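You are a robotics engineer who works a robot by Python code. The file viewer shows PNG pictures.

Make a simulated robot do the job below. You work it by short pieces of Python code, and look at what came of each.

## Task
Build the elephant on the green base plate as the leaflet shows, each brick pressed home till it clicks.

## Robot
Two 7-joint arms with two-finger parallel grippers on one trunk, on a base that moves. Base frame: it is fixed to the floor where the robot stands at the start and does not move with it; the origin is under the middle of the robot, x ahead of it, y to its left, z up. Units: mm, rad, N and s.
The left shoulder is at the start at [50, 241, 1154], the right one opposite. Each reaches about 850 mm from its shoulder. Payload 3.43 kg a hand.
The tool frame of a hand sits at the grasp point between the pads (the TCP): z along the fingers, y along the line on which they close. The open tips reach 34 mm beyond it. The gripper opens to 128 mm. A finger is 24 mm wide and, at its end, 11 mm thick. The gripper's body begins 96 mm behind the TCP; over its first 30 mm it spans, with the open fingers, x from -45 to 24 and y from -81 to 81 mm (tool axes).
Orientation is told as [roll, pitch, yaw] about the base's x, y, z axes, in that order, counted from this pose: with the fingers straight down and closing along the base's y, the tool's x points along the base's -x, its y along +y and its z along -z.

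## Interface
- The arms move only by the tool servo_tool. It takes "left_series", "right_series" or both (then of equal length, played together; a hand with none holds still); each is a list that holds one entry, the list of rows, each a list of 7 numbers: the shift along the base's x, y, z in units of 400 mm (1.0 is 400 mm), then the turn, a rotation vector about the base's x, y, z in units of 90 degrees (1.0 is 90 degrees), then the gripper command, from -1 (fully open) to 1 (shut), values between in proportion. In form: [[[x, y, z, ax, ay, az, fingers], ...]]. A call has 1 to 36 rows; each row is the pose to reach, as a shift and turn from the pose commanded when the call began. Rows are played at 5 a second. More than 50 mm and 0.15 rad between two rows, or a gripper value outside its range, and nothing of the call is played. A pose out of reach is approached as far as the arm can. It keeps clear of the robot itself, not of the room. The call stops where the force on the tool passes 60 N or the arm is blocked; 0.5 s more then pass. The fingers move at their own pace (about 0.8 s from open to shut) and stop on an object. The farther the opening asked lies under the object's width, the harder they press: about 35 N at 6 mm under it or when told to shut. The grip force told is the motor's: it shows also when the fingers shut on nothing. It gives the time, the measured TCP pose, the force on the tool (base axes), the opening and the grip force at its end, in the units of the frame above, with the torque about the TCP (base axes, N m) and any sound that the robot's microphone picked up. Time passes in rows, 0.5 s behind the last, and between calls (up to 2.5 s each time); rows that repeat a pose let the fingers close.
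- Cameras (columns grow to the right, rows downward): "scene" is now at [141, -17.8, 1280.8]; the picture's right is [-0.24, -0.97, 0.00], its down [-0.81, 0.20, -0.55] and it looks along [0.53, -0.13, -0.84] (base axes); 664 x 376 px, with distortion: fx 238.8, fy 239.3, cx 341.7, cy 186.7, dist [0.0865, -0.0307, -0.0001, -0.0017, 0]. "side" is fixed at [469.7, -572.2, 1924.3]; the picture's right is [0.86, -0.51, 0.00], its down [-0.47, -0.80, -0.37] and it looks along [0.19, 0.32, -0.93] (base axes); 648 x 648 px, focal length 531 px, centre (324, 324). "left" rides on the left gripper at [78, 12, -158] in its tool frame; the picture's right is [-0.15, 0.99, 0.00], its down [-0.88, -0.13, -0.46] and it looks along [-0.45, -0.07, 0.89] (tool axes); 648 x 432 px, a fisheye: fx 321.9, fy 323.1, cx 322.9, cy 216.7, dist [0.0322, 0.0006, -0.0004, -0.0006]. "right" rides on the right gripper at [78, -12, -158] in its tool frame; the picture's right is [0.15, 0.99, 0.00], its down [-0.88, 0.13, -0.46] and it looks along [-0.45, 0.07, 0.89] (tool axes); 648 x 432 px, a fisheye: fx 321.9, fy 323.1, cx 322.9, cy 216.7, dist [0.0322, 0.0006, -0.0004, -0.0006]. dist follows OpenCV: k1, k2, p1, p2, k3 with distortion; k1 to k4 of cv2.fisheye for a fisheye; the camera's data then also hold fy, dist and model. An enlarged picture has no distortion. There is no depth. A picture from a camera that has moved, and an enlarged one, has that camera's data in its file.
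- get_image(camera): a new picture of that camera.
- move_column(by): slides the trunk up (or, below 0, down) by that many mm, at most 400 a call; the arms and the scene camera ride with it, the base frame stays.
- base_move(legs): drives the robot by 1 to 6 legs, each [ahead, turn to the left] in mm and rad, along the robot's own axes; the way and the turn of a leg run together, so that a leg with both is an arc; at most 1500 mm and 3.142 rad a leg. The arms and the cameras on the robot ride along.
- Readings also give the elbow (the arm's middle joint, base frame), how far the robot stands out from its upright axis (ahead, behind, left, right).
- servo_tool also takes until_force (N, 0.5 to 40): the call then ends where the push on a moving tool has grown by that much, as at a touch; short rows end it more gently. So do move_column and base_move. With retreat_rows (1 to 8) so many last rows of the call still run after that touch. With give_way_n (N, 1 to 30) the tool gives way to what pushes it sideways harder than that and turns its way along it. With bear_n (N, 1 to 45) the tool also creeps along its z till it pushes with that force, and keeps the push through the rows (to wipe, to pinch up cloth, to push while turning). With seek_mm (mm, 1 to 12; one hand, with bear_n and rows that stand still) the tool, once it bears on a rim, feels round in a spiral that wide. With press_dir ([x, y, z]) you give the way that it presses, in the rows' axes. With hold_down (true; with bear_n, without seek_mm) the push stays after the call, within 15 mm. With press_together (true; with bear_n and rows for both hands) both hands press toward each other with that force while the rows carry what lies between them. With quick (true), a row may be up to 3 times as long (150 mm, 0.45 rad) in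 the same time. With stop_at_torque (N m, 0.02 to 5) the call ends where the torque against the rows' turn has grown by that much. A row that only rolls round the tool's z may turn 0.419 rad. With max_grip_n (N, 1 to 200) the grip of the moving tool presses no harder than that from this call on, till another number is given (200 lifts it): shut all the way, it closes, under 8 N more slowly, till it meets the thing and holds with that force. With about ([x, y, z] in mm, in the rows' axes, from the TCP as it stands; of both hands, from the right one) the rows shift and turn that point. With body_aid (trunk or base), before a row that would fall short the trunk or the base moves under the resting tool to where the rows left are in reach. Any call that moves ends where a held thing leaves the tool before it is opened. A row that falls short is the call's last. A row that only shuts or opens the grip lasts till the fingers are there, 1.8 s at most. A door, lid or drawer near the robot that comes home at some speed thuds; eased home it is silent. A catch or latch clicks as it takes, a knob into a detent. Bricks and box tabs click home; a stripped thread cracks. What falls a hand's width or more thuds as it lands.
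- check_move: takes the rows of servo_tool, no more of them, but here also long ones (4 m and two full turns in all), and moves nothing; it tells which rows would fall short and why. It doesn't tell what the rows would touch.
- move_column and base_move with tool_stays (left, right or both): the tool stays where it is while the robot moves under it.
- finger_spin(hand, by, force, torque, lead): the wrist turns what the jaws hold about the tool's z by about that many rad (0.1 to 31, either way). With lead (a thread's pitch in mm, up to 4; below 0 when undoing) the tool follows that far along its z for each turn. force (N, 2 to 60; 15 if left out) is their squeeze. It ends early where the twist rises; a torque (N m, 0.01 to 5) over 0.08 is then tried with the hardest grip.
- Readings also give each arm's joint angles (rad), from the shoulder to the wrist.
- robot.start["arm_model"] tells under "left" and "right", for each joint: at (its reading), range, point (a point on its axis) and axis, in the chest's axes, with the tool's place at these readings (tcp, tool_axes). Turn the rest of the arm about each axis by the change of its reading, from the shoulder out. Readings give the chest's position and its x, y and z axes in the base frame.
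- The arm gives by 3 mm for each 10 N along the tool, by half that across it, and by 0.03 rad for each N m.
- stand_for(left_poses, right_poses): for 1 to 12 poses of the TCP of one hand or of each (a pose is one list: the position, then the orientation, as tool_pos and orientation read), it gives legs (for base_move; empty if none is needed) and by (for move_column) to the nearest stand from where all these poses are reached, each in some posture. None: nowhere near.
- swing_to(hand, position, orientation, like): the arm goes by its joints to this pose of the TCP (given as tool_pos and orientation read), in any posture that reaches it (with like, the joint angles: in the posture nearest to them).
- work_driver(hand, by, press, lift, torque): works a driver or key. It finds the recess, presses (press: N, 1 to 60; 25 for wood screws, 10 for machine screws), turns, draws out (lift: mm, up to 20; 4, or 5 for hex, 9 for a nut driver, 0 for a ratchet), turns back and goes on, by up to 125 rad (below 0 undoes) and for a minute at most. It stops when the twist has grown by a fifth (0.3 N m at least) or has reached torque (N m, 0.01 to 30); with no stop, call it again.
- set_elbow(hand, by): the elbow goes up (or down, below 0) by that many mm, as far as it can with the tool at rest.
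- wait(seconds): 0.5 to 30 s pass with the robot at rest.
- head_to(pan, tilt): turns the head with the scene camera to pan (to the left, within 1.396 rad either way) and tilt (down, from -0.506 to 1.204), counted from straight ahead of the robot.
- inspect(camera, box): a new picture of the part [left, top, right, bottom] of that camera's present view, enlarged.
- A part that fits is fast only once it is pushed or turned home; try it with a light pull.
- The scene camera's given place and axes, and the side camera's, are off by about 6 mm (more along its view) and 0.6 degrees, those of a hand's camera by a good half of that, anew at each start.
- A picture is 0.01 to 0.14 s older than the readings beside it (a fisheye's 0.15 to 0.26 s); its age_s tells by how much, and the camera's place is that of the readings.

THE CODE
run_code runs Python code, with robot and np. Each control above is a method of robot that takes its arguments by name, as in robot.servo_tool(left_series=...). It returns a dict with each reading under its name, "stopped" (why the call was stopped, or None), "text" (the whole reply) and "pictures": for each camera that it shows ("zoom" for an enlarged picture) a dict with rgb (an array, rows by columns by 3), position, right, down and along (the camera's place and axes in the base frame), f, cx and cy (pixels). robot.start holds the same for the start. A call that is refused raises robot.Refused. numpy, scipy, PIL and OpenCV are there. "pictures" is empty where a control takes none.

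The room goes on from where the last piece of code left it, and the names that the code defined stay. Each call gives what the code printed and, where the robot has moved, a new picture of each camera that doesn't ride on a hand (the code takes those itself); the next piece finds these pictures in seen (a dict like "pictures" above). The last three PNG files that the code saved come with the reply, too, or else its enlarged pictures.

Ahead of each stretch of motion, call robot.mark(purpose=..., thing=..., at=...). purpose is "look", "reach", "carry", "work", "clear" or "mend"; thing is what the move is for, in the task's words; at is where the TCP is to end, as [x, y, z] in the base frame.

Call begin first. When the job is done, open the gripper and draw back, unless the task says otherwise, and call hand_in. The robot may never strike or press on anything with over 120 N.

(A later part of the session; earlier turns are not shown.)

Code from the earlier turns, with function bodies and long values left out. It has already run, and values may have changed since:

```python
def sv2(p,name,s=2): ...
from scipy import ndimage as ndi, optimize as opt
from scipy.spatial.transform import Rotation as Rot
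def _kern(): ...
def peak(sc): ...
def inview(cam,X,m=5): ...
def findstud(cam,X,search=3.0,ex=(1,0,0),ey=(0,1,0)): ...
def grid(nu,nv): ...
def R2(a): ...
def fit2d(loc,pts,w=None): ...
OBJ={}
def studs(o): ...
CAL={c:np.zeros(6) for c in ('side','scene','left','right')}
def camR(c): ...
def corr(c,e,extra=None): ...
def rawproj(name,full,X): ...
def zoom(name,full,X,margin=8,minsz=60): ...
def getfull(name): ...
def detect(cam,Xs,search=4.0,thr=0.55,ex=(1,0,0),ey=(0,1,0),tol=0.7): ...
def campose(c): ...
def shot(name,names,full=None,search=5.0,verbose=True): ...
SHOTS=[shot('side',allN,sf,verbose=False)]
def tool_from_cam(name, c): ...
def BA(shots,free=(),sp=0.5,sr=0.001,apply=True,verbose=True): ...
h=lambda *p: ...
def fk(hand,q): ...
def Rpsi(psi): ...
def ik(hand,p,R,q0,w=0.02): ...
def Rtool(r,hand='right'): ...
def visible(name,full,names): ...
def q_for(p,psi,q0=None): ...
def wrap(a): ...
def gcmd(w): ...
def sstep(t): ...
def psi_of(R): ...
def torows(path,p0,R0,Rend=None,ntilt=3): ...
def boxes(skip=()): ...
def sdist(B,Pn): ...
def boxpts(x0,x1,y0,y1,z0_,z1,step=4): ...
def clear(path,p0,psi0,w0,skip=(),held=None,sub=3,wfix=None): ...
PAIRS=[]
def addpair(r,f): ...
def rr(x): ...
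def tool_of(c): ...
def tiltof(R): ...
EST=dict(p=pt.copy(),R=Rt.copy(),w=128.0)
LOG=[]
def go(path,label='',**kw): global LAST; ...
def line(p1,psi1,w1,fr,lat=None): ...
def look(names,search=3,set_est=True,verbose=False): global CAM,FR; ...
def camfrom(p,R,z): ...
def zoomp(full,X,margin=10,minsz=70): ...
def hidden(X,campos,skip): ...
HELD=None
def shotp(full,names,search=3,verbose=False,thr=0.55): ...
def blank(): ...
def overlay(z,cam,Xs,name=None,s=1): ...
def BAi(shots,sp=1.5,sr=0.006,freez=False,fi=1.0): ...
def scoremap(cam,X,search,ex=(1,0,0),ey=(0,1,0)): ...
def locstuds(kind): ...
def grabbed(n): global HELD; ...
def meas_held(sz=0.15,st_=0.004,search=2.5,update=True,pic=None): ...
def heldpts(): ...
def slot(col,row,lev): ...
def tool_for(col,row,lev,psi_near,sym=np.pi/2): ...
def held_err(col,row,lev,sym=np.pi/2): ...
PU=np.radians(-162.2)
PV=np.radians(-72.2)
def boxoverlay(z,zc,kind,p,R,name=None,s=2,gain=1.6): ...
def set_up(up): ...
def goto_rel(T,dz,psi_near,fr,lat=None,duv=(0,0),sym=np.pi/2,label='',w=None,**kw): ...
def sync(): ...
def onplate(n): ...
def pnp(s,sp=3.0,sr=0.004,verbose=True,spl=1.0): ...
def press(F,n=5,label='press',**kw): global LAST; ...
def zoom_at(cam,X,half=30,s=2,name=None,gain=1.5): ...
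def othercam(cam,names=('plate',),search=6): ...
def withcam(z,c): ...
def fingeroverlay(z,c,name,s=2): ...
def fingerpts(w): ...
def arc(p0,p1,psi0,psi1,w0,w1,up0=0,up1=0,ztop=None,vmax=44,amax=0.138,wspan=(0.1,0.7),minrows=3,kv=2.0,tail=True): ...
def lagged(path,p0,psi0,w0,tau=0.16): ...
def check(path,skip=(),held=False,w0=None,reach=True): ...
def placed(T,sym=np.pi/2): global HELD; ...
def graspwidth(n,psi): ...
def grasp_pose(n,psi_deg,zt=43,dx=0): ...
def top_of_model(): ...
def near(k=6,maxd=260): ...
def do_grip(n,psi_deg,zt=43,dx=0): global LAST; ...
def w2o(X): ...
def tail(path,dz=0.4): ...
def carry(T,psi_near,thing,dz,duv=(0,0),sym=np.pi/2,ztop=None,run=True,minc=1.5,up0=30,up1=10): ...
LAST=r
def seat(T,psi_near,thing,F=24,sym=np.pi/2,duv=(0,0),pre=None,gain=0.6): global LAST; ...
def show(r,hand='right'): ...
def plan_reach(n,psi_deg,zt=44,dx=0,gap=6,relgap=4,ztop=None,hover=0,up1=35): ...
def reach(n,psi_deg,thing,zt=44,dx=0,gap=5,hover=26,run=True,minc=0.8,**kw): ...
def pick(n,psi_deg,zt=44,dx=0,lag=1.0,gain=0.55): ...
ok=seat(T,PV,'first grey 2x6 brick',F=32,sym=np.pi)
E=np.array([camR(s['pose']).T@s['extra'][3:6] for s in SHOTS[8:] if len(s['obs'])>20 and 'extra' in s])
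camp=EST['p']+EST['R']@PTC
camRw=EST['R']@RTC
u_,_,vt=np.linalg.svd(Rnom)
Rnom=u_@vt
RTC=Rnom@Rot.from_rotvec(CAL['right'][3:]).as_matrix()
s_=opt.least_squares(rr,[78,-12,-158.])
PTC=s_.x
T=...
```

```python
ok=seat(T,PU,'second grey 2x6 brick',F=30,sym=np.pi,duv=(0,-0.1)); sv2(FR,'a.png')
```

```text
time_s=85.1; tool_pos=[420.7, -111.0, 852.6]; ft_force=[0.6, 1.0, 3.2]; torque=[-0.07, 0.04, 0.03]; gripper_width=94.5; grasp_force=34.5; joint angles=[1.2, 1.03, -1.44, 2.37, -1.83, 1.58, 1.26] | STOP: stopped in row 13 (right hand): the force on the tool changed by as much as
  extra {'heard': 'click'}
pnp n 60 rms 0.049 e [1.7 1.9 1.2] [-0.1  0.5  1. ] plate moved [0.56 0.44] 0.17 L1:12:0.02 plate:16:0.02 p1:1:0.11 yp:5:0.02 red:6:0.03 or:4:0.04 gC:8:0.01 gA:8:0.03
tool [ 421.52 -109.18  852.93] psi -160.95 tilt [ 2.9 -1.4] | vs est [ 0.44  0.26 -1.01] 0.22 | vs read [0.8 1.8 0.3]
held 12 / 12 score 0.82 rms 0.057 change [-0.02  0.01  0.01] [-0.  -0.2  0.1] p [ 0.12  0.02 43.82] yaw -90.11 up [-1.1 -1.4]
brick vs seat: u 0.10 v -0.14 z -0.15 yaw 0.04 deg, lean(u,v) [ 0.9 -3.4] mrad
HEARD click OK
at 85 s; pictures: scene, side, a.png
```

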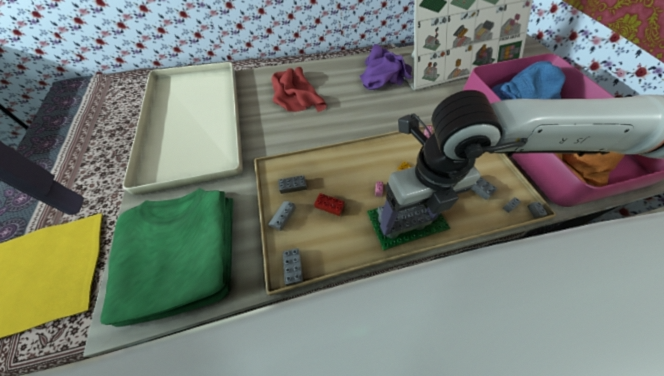

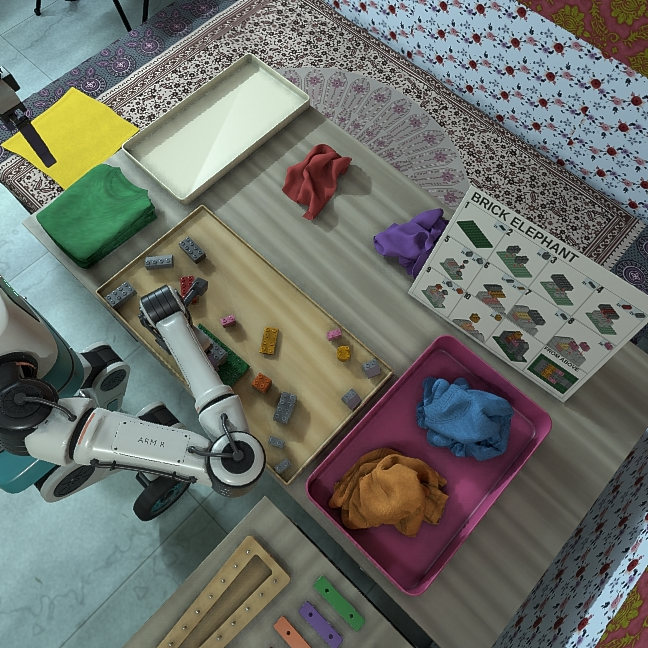

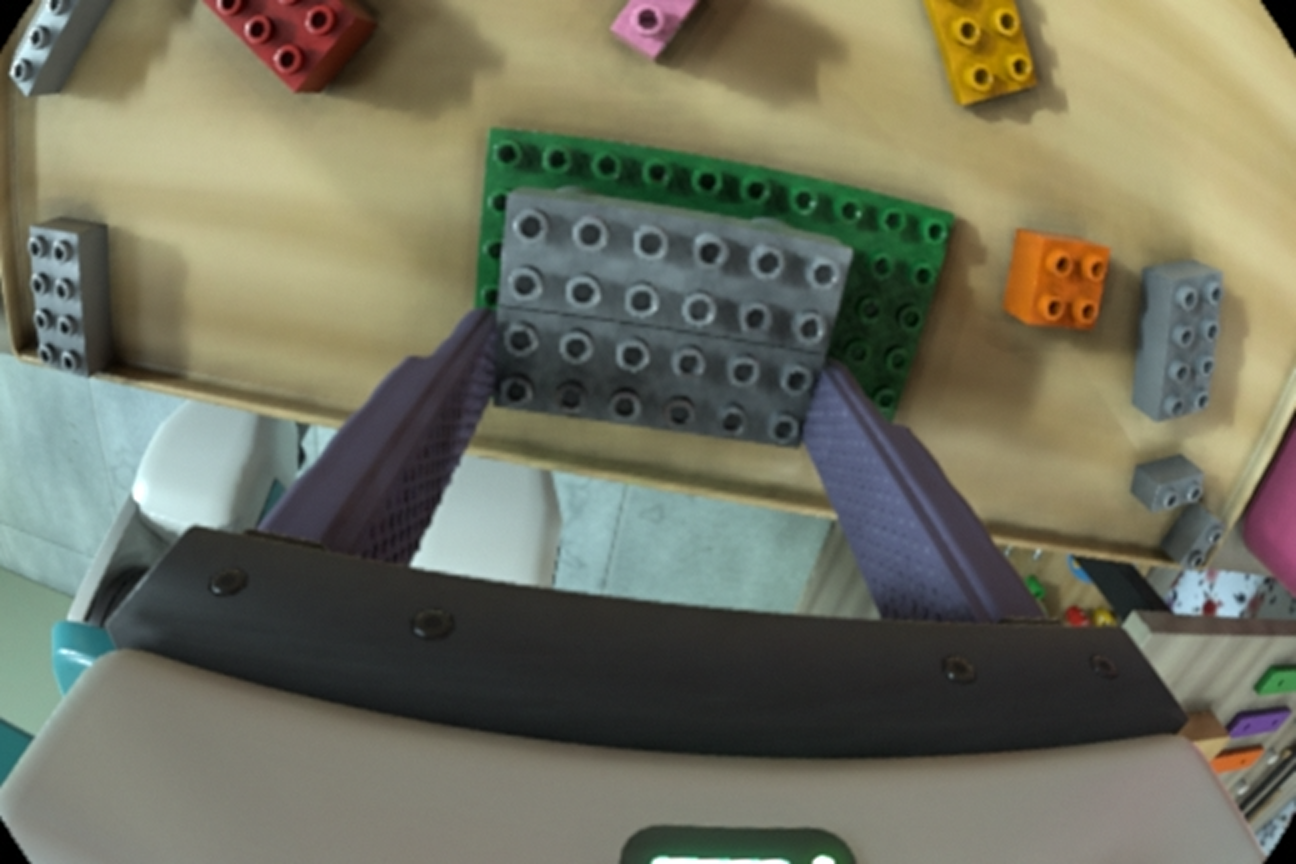

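```python
def hidden_from(X,campos,skip):
    t=np.linspace(0.002,0.3,120)[:,None]
    Pn=np.concatenate([Y+(campos-Y)*t for Y in [X+[4*np.cos(a),4*np.sin(a),0] for a in (0,1.57,3.14,4.71)]])
    B=[b for b in boxes(skip) if not b[0].endswith('.stud') and b[7]>X[2]-1 and b[0]!='tub']
    return bool(B) and sdist(B,Pn)[0]<0
def shot2(name,names,search=3.5):
    full=getfull(name); obs=[]; cp_=corr(full,CAL[name])['position']
    for n in names:
        Xs=studs(OBJ[n]); idx=[i for i,X in enumerate(Xs) if not hidden_from(X,cp_,(n,))]
        if not idx: continue
        z=zoom(name,full,Xs[idx],margin=10,minsz=40)
        if z is None: continue
        for i,Y,uv,s in detect(corr(z,CAL[name]),Xs[idx],search,0.62): obs.append((n,idx[i],(uv[0]-z['cx'])/z['f'],(uv[1]-z['cy'])/z['f']))
    return dict(cam=name,pose=campose(full),obs=obs)
def update_plate(cam='scene'):
    P_=OBJ['plate']; loose=sorted([(np.hypot(o['x']-P_['x'],o['y']-P_['y']),n) for n,o in OBJ.items() if not onplate(n) and not o.get('gone')])
    s=shot2(cam,[n for n in OBJ if onplate(n)]+[n for d,n in loose[:5]])
    if sum(onplate(o[0]) for o in s['obs'])>=8 and sum(not onplate(o[0]) for o in s['obs'])>=3:
        print(cam,end=' '); pnp(s,sp=1.5,sr=0.002); return True
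    print('plate not updated'); return False
placed(T)
if reach('gB',-167,'grey 2x4 brick (rear of the back)',zt=44,gap=5):
    T=(1.5,2.5,38.4)
    if pick('gB',-167):
        update_plate(); carry(T,PV,'grey 2x4 brick (rear of the back)',8.5,sym=np.pi,ztop=897)
sv2(FR,'a.png')
```

```text
15 rows; clearance [(3.9, 'L2'), (10.4, 'L1'), (11.3, 'L2'), (9.5, 'L1'), (13.1, 'gB')]
every row is in reach
at grasp (27.3, 'wall0')
reach 15 rows time_s=88.3; tool_pos=[526.8, 149.6, 853.4]; ft_force=[-0.7, 0.8, -0.3]; torque=[0.01, 0.02, -0.01]; gripper_width=74.7; grasp_force=0.0; joint angles=[1.33, 0.12, -1.44, 1.34, -1.82, 1.62, 1.25] 
pnp n 14 rms 0.055 e [2.3 3.7 2.2] [-0.3 -0.7  1.3] plate moved [0. 0.] 0.0 gB:8:0.00 s4:4:0.01 red:2:0.01
tool [526.53 153.64 855.09] psi -167.18 tilt [-6.4  1.9] | vs est [-1.17  0.9   1.43] -0.24 | vs read [-0.3  4.   1.7]
pick move [  1.17  -0.9  -27.43] 0.24
pick 7 rows time_s=90.4; tool_pos=[525.8, 149.7, 826.7]; ft_force=[0.5, -0.1, 0.5]; torque=[-0.01, 0.03, 0.0]; gripper_width=62.2; grasp_force=34.5; joint angles=[1.29, 0.12, -1.46, 1.32, -1.85, 1.57, 1.23] 
pnp n 5 rms 0.031 e [ 3.1  0.6 -0.3] [1.1 1.5 0.4] plate moved [0. 0.] 0.0 s4:2:0.01 red:1:0.02 p1:2:0.00
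tool [527.55 151.98 827.07] psi -166.81 tilt [4.8 4.7] | vs est [-0.16 -0.76 -0.59] 0.14 | vs read [1.7 2.3 0.4]
held 8 / 8 score 0.72 rms 0.076 change [0.06 0.58 0.  ] [ 0.  -0.1 -7.1] p [ 0.54  0.12 43.41] yaw 89.73 up [-3.4 -5.7]
scene pnp n 79 rms 0.042 e [ 0.1  0.4 -0.3] [-1.3 -0.4 -0.7] plate moved [-0.89 -0.12] -0.01 plate:25:0.01 L1:12:0.03 L2:12:0.03 p1:2:0.01 or:4:0.06 yp:8:0.09 red:8:0.01 gC:8:0.04
14 rows; clearance [(18.7, 'L1'), (4.0, 'L2')]
every row is in reach
carry 14 rows time_s=93.3; tool_pos=[422.7, -76.5, 881.8]; ft_force=[-0.4, -0.9, 0.1]; torque=[0.0, -0.01, -0.01]; gripper_width=62.2; grasp_force=34.9; joint angles=[1.25, 0.89, -1.38, 2.32, -1.75, 1.66, 1.35] 
pnp n 53 rms 0.064 e [2.3 2.  0.5] [ 0.7 -0.2  1.9] plate moved [0.1  0.02] -0.01 L1:8:0.01 plate:16:0.03 p1:2:0.11 red:7:0.04 yp:8:0.02 or:4:0.13 gA:8:0.01
tool [425.42 -74.62 881.73] psi -161.51 tilt [-0.4  3.1] | vs est [ 0.19 -0.83  1.36] -0.35 | vs read [ 2.7  1.9 -0.1]
held 8 / 8 score 0.84 rms 0.086 change [-0.   -0.03  0.  ] [-0.  -0.1 -1.3] p [ 0.54  0.09 43.41] yaw 89.66 up [-3.3 -5.7]
brick vs seat: u 1.03 v -0.19 z 9.85 yaw -0.26 deg, lean(u,v) [-5.1 -0.1] mrad
at 93 s; pictures: scene, side, a.png
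```

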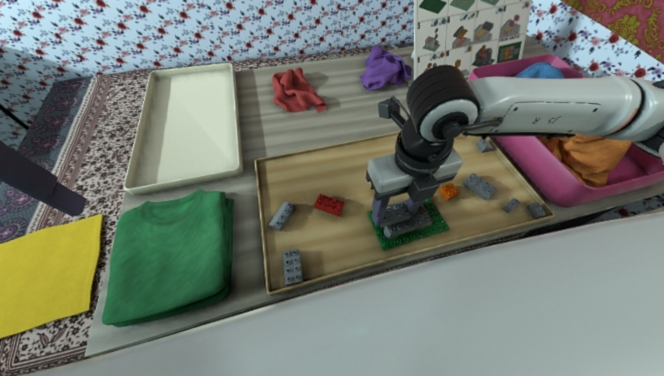

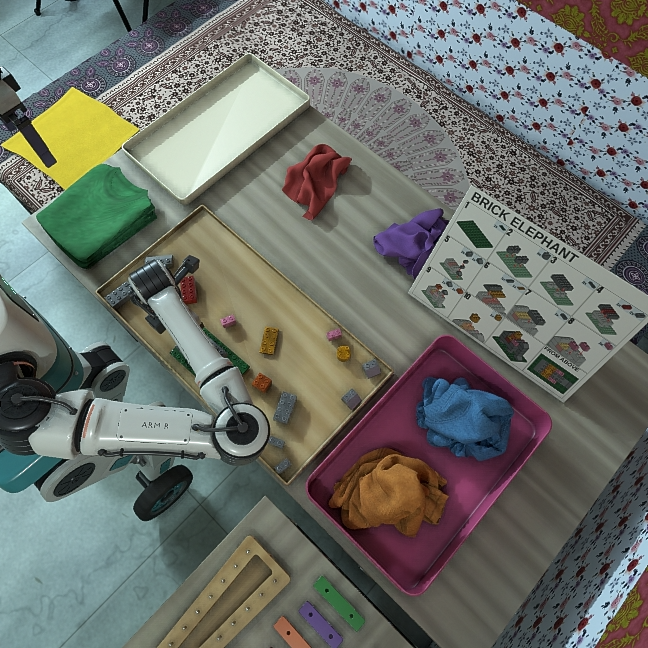

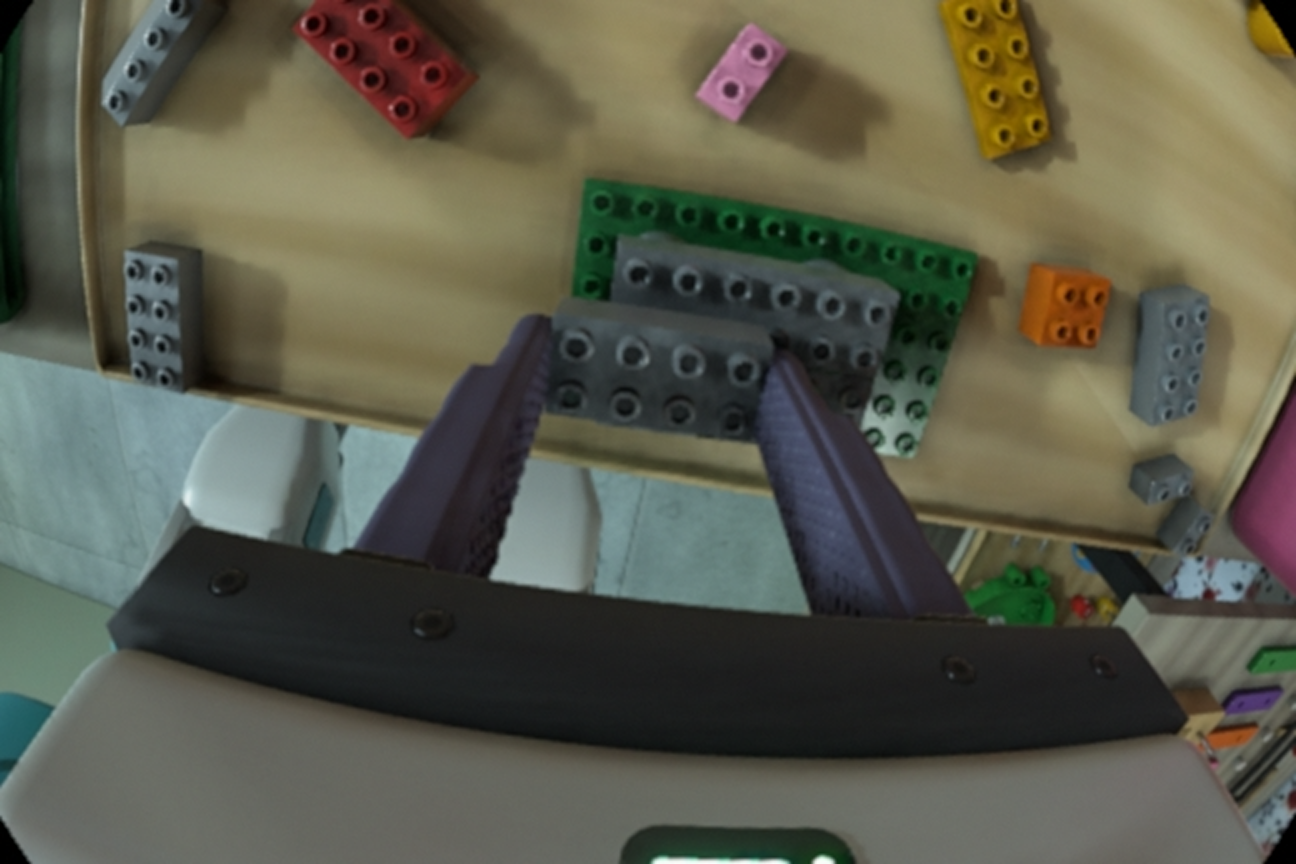

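```python
pS,RS,_=tool_for(*T,PV); psi=psi_of(RS); print(np.degrees(psi))
path=tail(arc(EST['p'],pS+[0,0,8.5],psi_of(EST['R']),psi,EST['w'],EST['w'],amax=0.24))
c,ok=check(path,held=True,reach=False)
path=tail(arc(EST['p'],pS+[0,0,8.5],psi_of(EST['R']),psi,EST['w'],EST['w'],amax=0.145))
c,ok=check(path,held=True)
if ok and c>2:
    robot.mark(purpose='carry',thing='grey 2x4 brick (rear of the back), turned across the body',at=pS.round(1).tolist())
    go(path,'turn',Rend=Rot.from_matrix(RS@Rpsi(psi).T).as_rotvec()); look(near(),search=4.5); meas_held(st_=0.0005,sz=0.02); held_err(*T)
sv2(FR,'a.png')
```

```text
-71.24794935374273
11 rows; clearance [(3.9, 'L2')]
16 rows; clearance [(3.9, 'L2')]
every row is in reach
turn 16 rows time_s=96.7; tool_pos=[423.3, -76.3, 880.8]; ft_force=[-0.4, -0.2, 0.7]; torque=[0.03, 0.03, 0.0]; gripper_width=62.2; grasp_force=34.6; joint angles=[1.34, 0.89, -1.45, 2.32, -1.72, 1.62, -0.22] 
pnp n 37 rms 0.037 e [ 0.5  1.8 -0.1] [-1.3  0.2 -9.3] plate moved [-0.01  0.04] 0.02 L2:6:0.04 L1:6:0.02 plate:15:0.03 red:8:0.01 p1:2:0.11
tool [424.98 -73.3  880.57] psi -71.3 tilt [0.3 3.6] | vs est [-0.96  0.54  0.2 ] -0.05 | vs read [ 1.7  3.  -0.2]
held 8 / 8 score 0.81 rms 0.068 change [0.16 0.08 0.  ] [ 0.  -0.1  5.6] p [ 0.7   0.17 43.42] yaw 89.98 up [-3.1 -5.7]
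brick vs seat: u -1.15 v -0.53 z 8.70 yaw -0.39 deg, lean(u,v) [ 4.6 -2.4] mrad
at 97 s; pictures: scene, side, a.png
```

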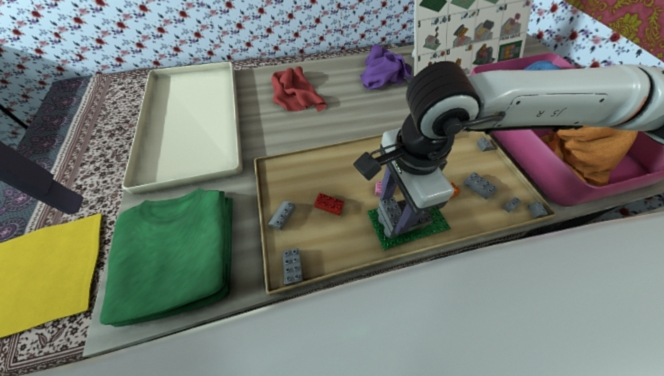

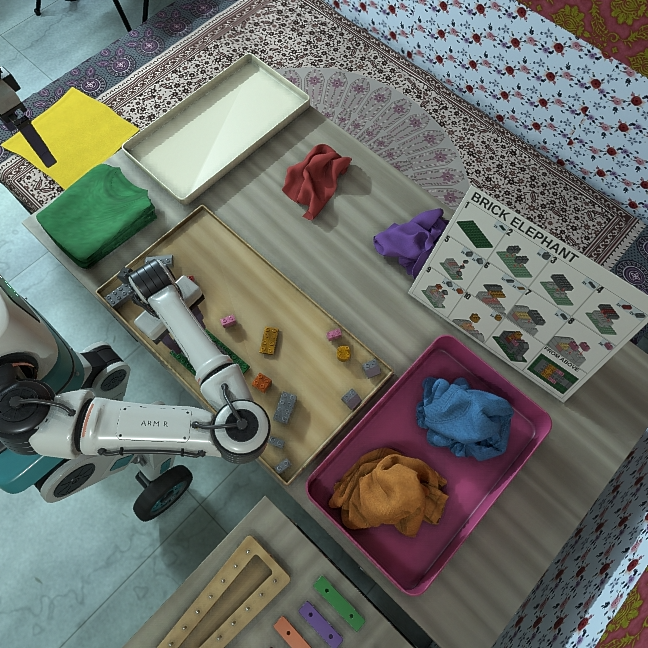

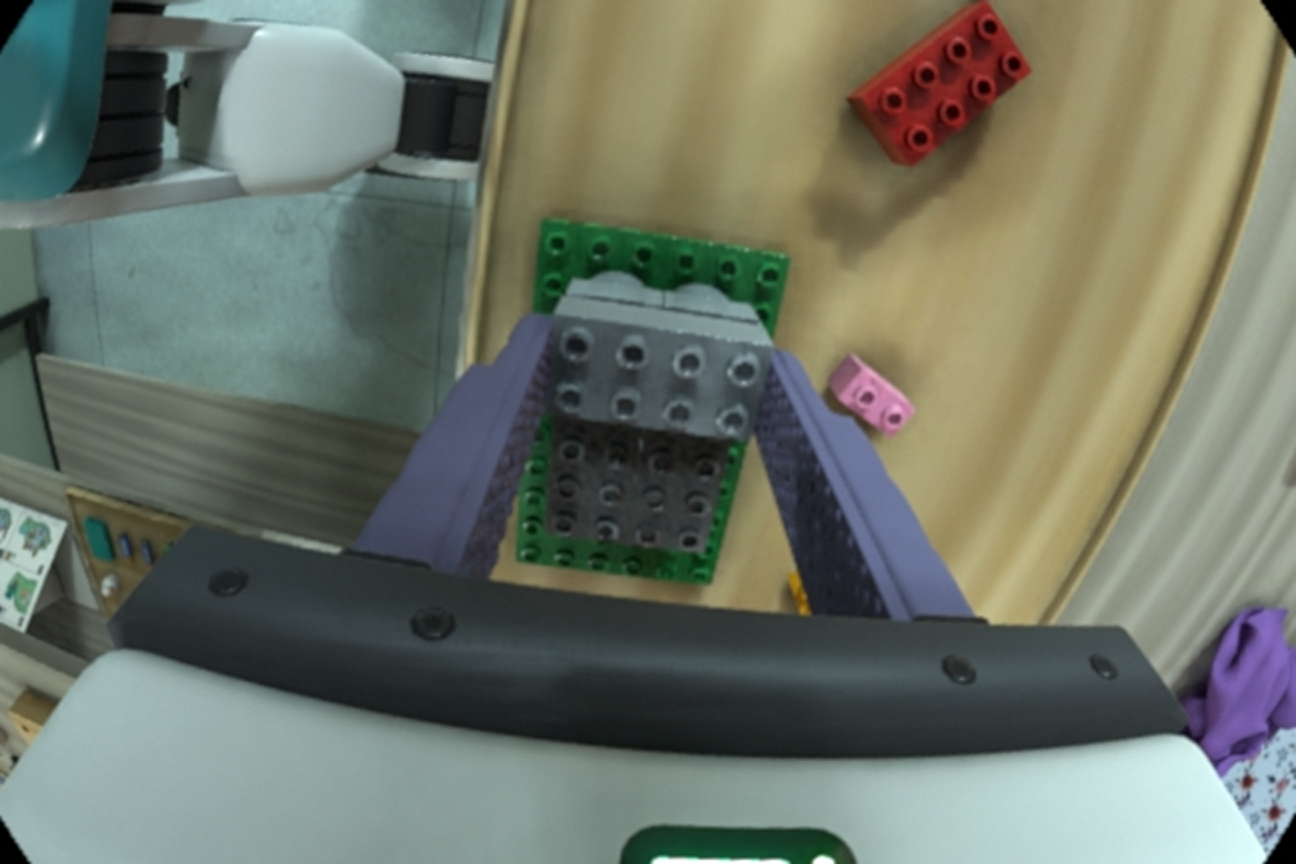

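```python
EST['R']=Rot.from_euler('z',0.009).as_matrix()@EST['R']
ok=seat(T,PV,'grey 2x4 brick (rear of the back)',F=30)
if ok:
    placed(T)
    if reach('red',-20.2,'red 2x4 brick',zt=44,gap=5):
        T=(3.5,2.5,38.4)
        if pick('red',-20.2):
            update_plate(); carry(T,PV,'red 2x4 brick',8.5,duv=(3.5,0),ztop=912)
sv2(FR,'a.png')
```

```text
time_s=99.7; tool_pos=[426.9, -76.7, 872.0]; ft_force=[0.9, -0.4, 4.0]; torque=[0.11, -0.07, -0.04]; gripper_width=62.2; grasp_force=34.6; joint angles=[1.31, 0.89, -1.46, 2.31, -1.75, 1.62, -0.22] | STOP: stopped in row 13 (right hand): the force on the tool changed by as much as
  extra {'heard': 'click'}
pnp n 37 rms 0.035 e [-0.5  2.8 -0.3] [ 0.1 -1.4  0.1] plate moved [1.11 0.04] -0.32 L2:6:0.01 L1:6:0.02 plate:15:0.01 red:8:0.01 p1:2:0.09
tool [427.23 -73.9  871.5 ] psi -71.37 tilt [-5.4  1.1] | vs est [ 1.34  0.19 -0.27] -0.46 | vs read [ 0.3  2.8 -0.5]
held 8 / 8 score 0.8 rms 0.062 change [ 0.   -0.01  0.  ] [ 0.  -0.1 -0.3] p [ 0.71  0.16 43.42] yaw 89.96 up [-3.  -5.7]
brick vs seat: u 0.08 v 0.08 z -0.38 yaw -0.12 deg, lean(u,v) [-1.7 -2.9] mrad
HEARD click OK
15 rows; clearance [(2.2, 'gB'), (13.1, 'red')]
every row is in reach
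at grasp (30.8, 's4')
reach 15 rows time_s=103.0; tool_pos=[472.4, 57.2, 855.2]; ft_force=[1.1, 0.7, 0.5]; torque=[-0.03, 0.01, 0.01]; gripper_width=73.3; grasp_force=0.0; joint angles=[1.36, 0.43, -1.52, 1.84, -1.76, 1.59, -1.12] 
pnp n 28 rms 0.036 e [-0.7 -0.1  0.6] [ 4.5 -0.2  0.7] plate moved [-1.31 -0.02] 0.5 gB:8:0.00 plate:8:0.01 red:8:0.01 s4:4:0.01
tool [472.54  59.34 855.12] psi -19.92 tilt [-3.5  2. ] | vs est [-1.42 -0.33  1.45] 0.27 | vs read [ 0.1  2.1 -0.1]
pick move [  1.42   0.33 -27.45] -0.27
pick 7 rows time_s=105.2; tool_pos=[473.8, 57.3, 827.7]; ft_force=[0.0, 0.3, 0.3]; torque=[-0.01, -0.04, -0.03]; gripper_width=62.4; grasp_force=34.7; joint angles=[1.31, 0.43, -1.55, 1.82, -1.82, 1.54, -1.13] 
pnp n 36 rms 0.038 e [0.2 1.1 0. ] [ 0.6 -1.9  0.8] plate moved [ 0.03 -0.  ] -0.0 gB:8:0.02 L1:6:0.02 L2:6:0.02 plate:12:0.01 s4:4:0.00
tool [473.75  59.89 827.42] psi -20.35 tilt [-1.   2.7] | vs est [-0.21  0.22 -0.25] -0.16 | vs read [-0.   2.6 -0.3]
held 8 / 8 score 0.84 rms 0.078 change [0.14 0.27 0.  ] [ 0.1 -0.1 -1.5] p [-0.23  0.22 43.76] yaw 89.75 up [ 2.3 -1.9]
scene pnp n 69 rms 0.057 e [ 0.2  0.1 -0.2] [-1.  -0.2 -0.5] plate moved [-0.13 -0.21] -0.04 plate:25:0.01 gB:8:0.14 L1:6:0.05 L2:6:0.03 p1:2:0.06 or:4:0.08 yp:8:0.01 gC:8:0.04 t1:2:0.08
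16 rows; clearance [(2.4, 'gB')]
every row is in reach
carry 16 rows time_s=108.6; tool_pos=[435.5, -110.8, 879.9]; ft_force=[-0.6, -0.3, -0.7]; torque=[-0.01, -0.01, -0.02]; gripper_width=62.4; grasp_force=34.9; joint angles=[1.31, 1.02, -1.43, 2.33, -1.72, 1.61, -0.34] 
pnp n 31 rms 0.066 e [0.7 0.3 1.7] [ 0.1  1.5 -0.9] plate moved [0. 0.] 0.0 gB:8:0.02 L2:2:0.17 L1:2:0.14 plate:17:0.01 p1:2:0.04
tool [ 436.96 -107.89  882.04] psi -70.87 tilt [-3.5  4.3] | vs est [ 0.19 -0.73  1.32] 0.12 | vs read [1.5 2.9 2.1]
held 8 / 8 score 0.86 rms 0.046 change [ 0.07 -0.14  0.  ] [ 0.1 -0.1 -1.7] p [-0.16  0.08 43.76] yaw 89.66 up [ 2.4 -1.8]
brick vs seat: u 4.37 v -0.35 z 9.82 yaw 0.22 deg, lean(u,v) [-4.3  3.5] mrad
at 109 s; pictures: scene, side, a.png
```

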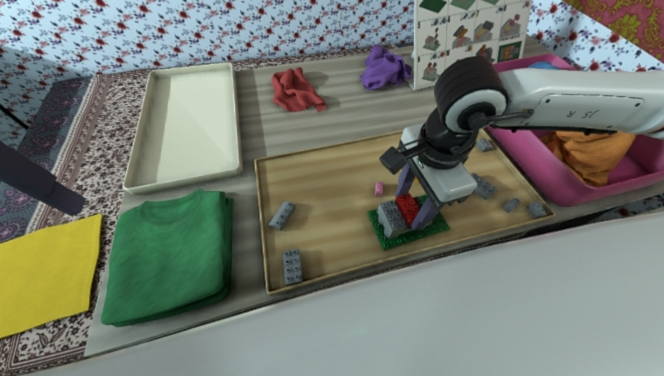

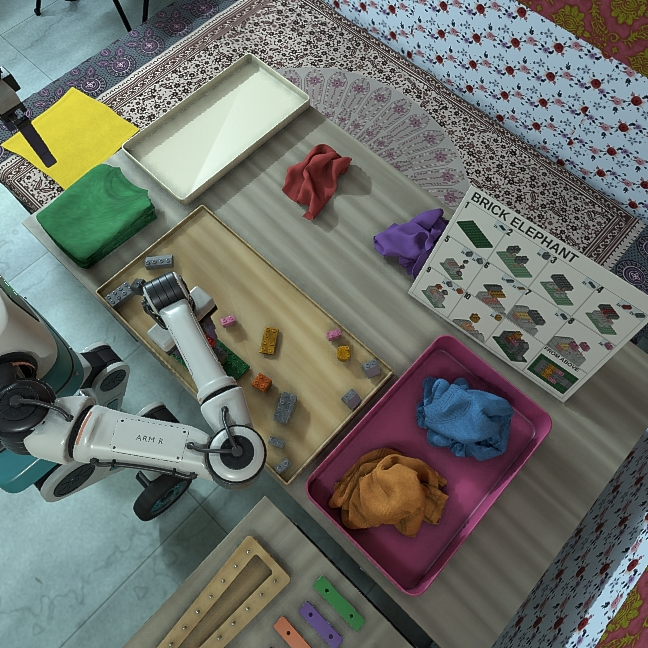

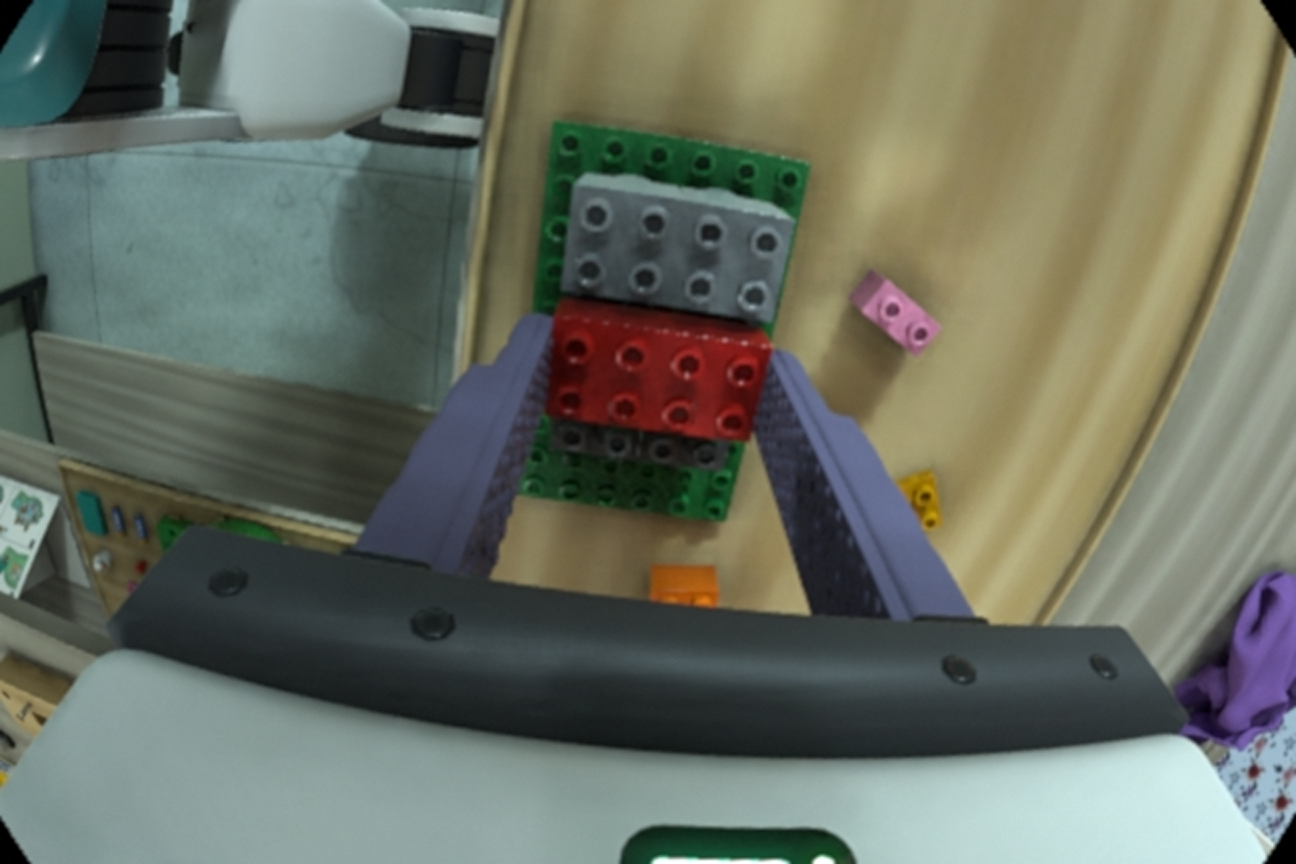

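```python
ok=seat(T,PV,'red 2x4 brick',F=30,duv=(0.1,0))
if ok:
    placed(T)
    if reach('gC',-48.9,'grey 2x4 brick (front of the back)',zt=44,gap=5,ztop=912):
        T=(5.5,2.5,38.4)
        if pick('gC',-48.9):
            update_plate(); carry(T,PV,'grey 2x4 brick (front of the back)',8.5,duv=(3.5,0),ztop=908)
sv2(FR,'a.png')
```

```text
time_s=111.3; tool_pos=[436.5, -104.8, 876.0]; ft_force=[0.7, 0.7, 2.8]; torque=[-0.02, 0.02, -0.03]; gripper_width=62.4; grasp_force=34.8; joint angles=[1.29, 1.01, -1.43, 2.32, -1.74, 1.6, -0.34] | STOP: stopped in row 11 (right hand): the force on the tool changed by as much as
pnp n 31 rms 0.075 e [0.8 3.7 1.1] [ 0.6  0.9 -1.9] plate moved [0.   0.01] 0.0 gB:8:0.04 L2:2:0.12 L1:2:0.09 plate:17:0.01 p1:2:0.22
tool [ 438.57 -102.91  876.31] psi -70.91 tilt [4.4 3.6] | vs est [ 2.74  0.96 -1.83] 0.18 | vs read [2.1 1.9 0.3]
held 8 / 8 score 0.86 rms 0.042 change [-0.01  0.01  0.  ] [ 0.1 -0.1  0. ] p [-0.17  0.09 43.77] yaw 89.66 up [ 2.4 -1.7]
brick vs seat: u -0.10 v 2.97 z 4.08 yaw 0.17 deg, lean(u,v) [3.  0.2] mrad
HEARD None NOT SEATED
at 111 s; pictures: scene, side, a.png
```

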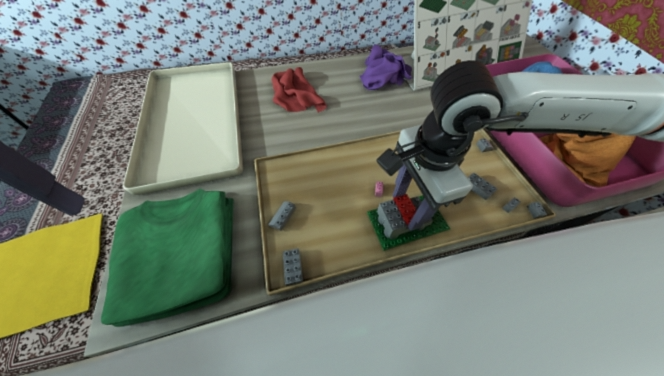

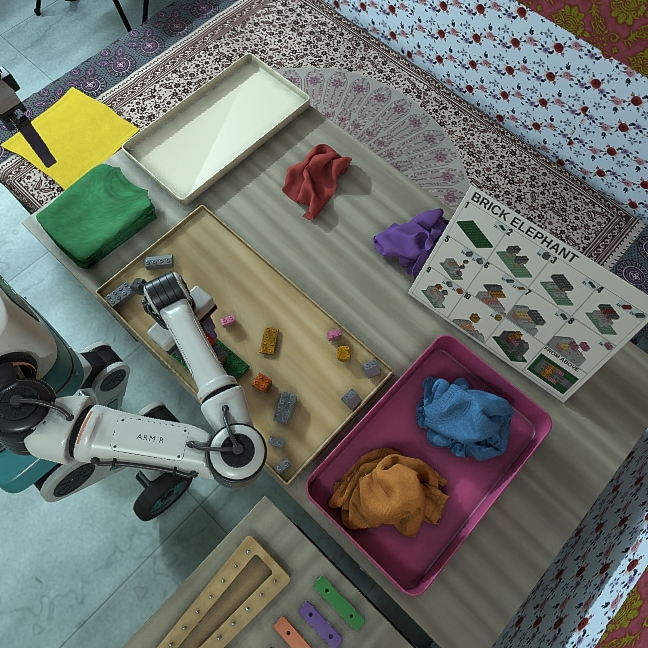

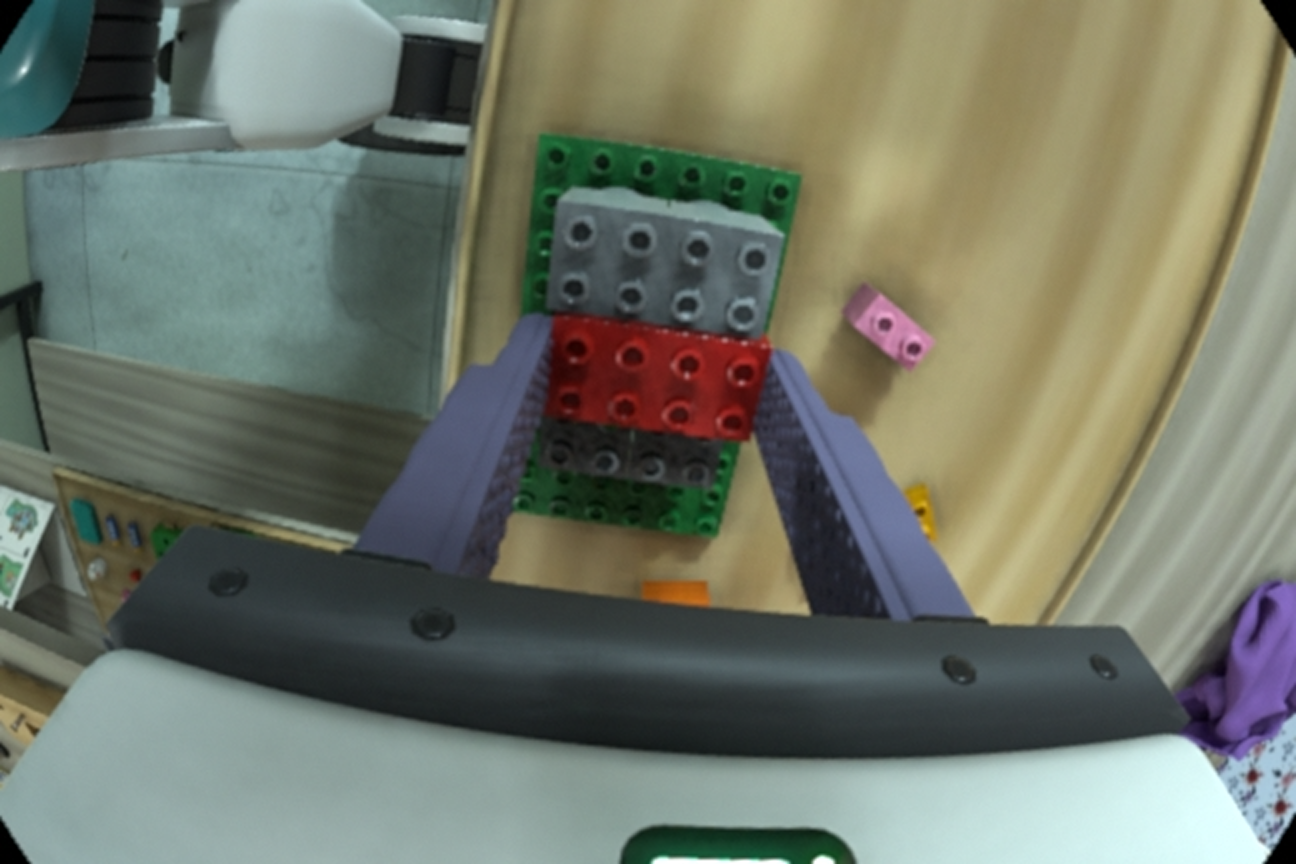

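```python
def settle(t=0.5):
    global LAST
    LAST=robot.wait(seconds=t); look(near(),search=4); meas_held(st_=0.0005,sz=0.02); print('mean force',LAST.get('right_mean force')); return held_err(*T)
def nudge(T,psi_near,dz,duv=(0,0),first=None,gain=0.0):
    """small move to dz above the seat; the hand's tilt stays (gain 0)"""
    pS,RS,_=tool_for(*T,psi_near); psi=psi_of(RS)
    RS=Rot.from_rotvec((1-gain)*np.r_[Rot.from_matrix(EST['R']@RS.T).as_rotvec()[:2],0]).as_matrix()@RS
    tgt=slot(*T)-RS@HELD['p']+np.r_[R2(OBJ['plate']['yaw'])@np.array(duv,float),dz]
    Rend=Rot.from_matrix(RS@Rpsi(psi).T).as_rotvec()
    p0=EST['p'].copy(); EST['p']=p0-[0,0,0.4*max(0,LAST['right_ft_force'][2]-1)]
    path=line(tgt,psi,EST['w'],*(first or ([0.4,0.8,0.95,0.99,1],[0.6,1,1,1,1])))
    go(path,'nudge',Rend=Rend); look(near(),search=4); meas_held(st_=0.0005,sz=0.02); return held_err(*T)
settle()
robot.mark(purpose='mend',thing='bring the red 2x4 brick in line with its studs',at=tool_for(*T,PV)[0].round(1).tolist())
nudge(T,PV,6.2,duv=(0.15,0),first=([0.9,1,1,1,1],[0,0.6,0.95,1,1])); blank()
```

```text
pnp n 30 rms 0.074 e [-0.6  3.6  1.1] [ 0.4 -0.8 -1.9] plate moved [0.   0.01] 0.0 gB:8:0.02 L2:2:0.14 L1:2:0.12 plate:16:0.01 p1:2:0.22
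tool [ 437.35 -103.17  876.33] psi -70.9 tilt [4.8 2.4] | vs est [-1.23 -0.25  0.02] 0.01 | vs read [0.9 1.7 0.3]
held 8 / 8 score 0.87 rms 0.042 change [-0.   -0.01  0.  ] [ 0.1 -0.1  0.1] p [-0.17  0.08 43.77] yaw 89.66 up [ 2.5 -1.7]
mean force [0.42, 0.2, 2.53]
brick vs seat: u -0.26 v 1.77 z 4.10 yaw 0.17 deg, lean(u,v) [ 2.8 -1. ] mrad
nudge 5 rows time_s=112.9; tool_pos=[434.7, -106.5, 878.4]; ft_force=[0.2, -0.4, -0.6]; torque=[0.0, -0.04, -0.02]; gripper_width=62.4; grasp_force=34.8; joint angles=[1.3, 1.02, -1.42, 2.33, -1.73, 1.6, -0.32] 
pnp n 31 rms 0.078 e [0.4 1.6 0.9] [ 1.6 -1.   0.2] plate moved [0.   0.01] 0.0 gB:8:0.03 L2:2:0.13 L1:2:0.10 plate:17:0.01 p1:2:0.22
tool [ 435.04 -104.57  878.33] psi -71.41 tilt [3.9 4.1] | vs est [-0.76 -0.44 -0.1 ] -0.33 | vs read [ 0.3  1.9 -0.1]
held 8 / 8 score 0.86 rms 0.041 change [-0. -0.  0.] [ 0.1 -0.1  0.1] p [-0.17  0.08 43.78] yaw 89.67 up [ 2.5 -1.6]
brick vs seat: u 0.33 v -0.96 z 6.09 yaw -0.34 deg, lean(u,v) [2.5 1. ] mrad
at 113 s; pictures: scene, side
```

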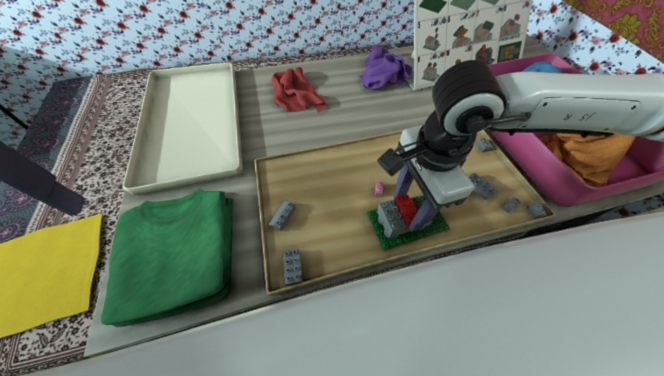

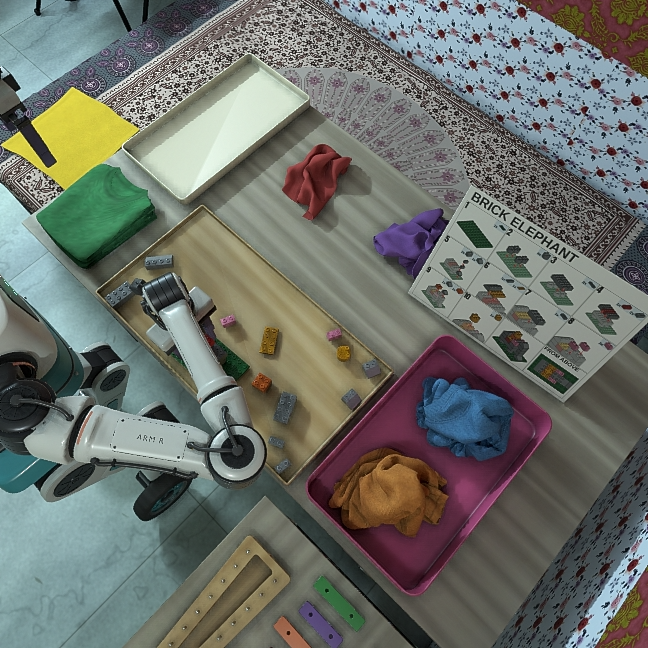

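```python
def shove(T,psi_near,thing,F):
    """straight press from where the hand is"""
    global LAST
    p0=EST['p'].copy(); psi=psi_of(EST['R']); Rend=Rot.from_matrix(EST['R']@Rpsi(psi).T).as_rotvec()
    path=[(p0-[0,0,d],psi,EST['w']) for d in np.arange(2,F*0.42+11,2.2)]
    robot.mark(purpose='work',thing='press home: '+thing,at=tool_for(*T,psi_near)[0].round(1).tolist())
    r=robot.servo_tool(right_series=[torows(path,p0,EST['R'],Rend,ntilt=1)],until_force=F); prev=LAST; LAST=r; show(r); LOG.append((thing,r['text']))
    EST['p']=np.r_[p0[:2],p0[2]+r['right_tool_pos'][2]-prev['right_tool_pos'][2]]
    look(near(),search=4); meas_held(st_=0.0005,sz=0.02); e=held_err(*T)
    ok='click' in str(r.get('heard')) and abs(e[2])<0.9
    print('HEARD',r.get('heard'),'OK' if ok else 'NOT SEATED'); return ok
e=nudge(T,PV,2.2,duv=(0.15,-0.5),first=([0.15,0.35,0.65,0.9,1],[0.8,1,1,1,1]))
ok=False
if e[2]<3.5 and np.abs(e[:2]).max()<0.6: ok=shove(T,PV,'red 2x4 brick',30)
blank()
```

```text
nudge 5 rows time_s=114.1; tool_pos=[435.0, -106.1, 876.2]; ft_force=[0.6, -0.4, 2.2]; torque=[0.0, 0.01, -0.02]; gripper_width=62.4; grasp_force=35.7; joint angles=[1.29, 1.01, -1.43, 2.33, -1.74, 1.6, -0.33] 
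pnp n 31 rms 0.108 e [ 0.6  2.5 -0. ] [-0.8 -2.7 -4.3] plate moved [-0.  0.] 0.0 gB:8:0.03 L2:2:0.08 L1:2:0.08 plate:17:0.01 p1:2:0.54
tool [ 435.8  -104.02  875.71] psi -71.04 tilt [3.9 2. ] | vs est [0.39 0.23 1.27] 0.03 | vs read [ 0.8  2.1 -0.5]
held 8 / 8 score 0.87 rms 0.04 change [-0. -0.  0.] [ 0.1 -0.   0. ] p [-0.18  0.08 43.78] yaw 89.67 up [ 2.6 -1.6]
brick vs seat: u 0.10 v 0.03 z 3.47 yaw 0.02 deg, lean(u,v) [ 1.7 -0.9] mrad
time_s=116.3; tool_pos=[436.1, -105.6, 871.3]; ft_force=[0.4, 0.2, 2.3]; torque=[-0.01, -0.08, 0.0]; gripper_width=62.4; grasp_force=35.4; joint angles=[1.28, 1.01, -1.43, 2.33, -1.75, 1.6, -0.34] | STOP: stopped in row 9 (right hand): the force on the tool changed by as much as 
  extra {'heard': 'click'}
pnp n 27 rms 0.25 e [0.1 0.9 1.4] [ 0.4  0.7 -2.5] plate moved [0.   0.01] 0.0 gB:8:0.03 L2:2:0.11 L1:2:0.09 plate:13:0.02 p1:2:1.29
tool [ 435.74 -103.98  872.25] psi -70.99 tilt [4.  0.6] | vs est [-0.07  0.04  1.44] 0.05 | vs read [-0.4  1.6  0.9]
held 8 / 8 score 0.87 rms 0.038 change [-0.01  0.    0.  ] [ 0.1 -0.1  0. ] p [-0.19  0.08 43.78] yaw 89.67 up [ 2.6 -1.5]
brick vs seat: u 0.07 v 0.04 z 0.00 yaw 0.06 deg, lean(u,v) [ 1.4 -2.2] mrad
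HEARD click OK
at 116 s; pictures: scene, side
```

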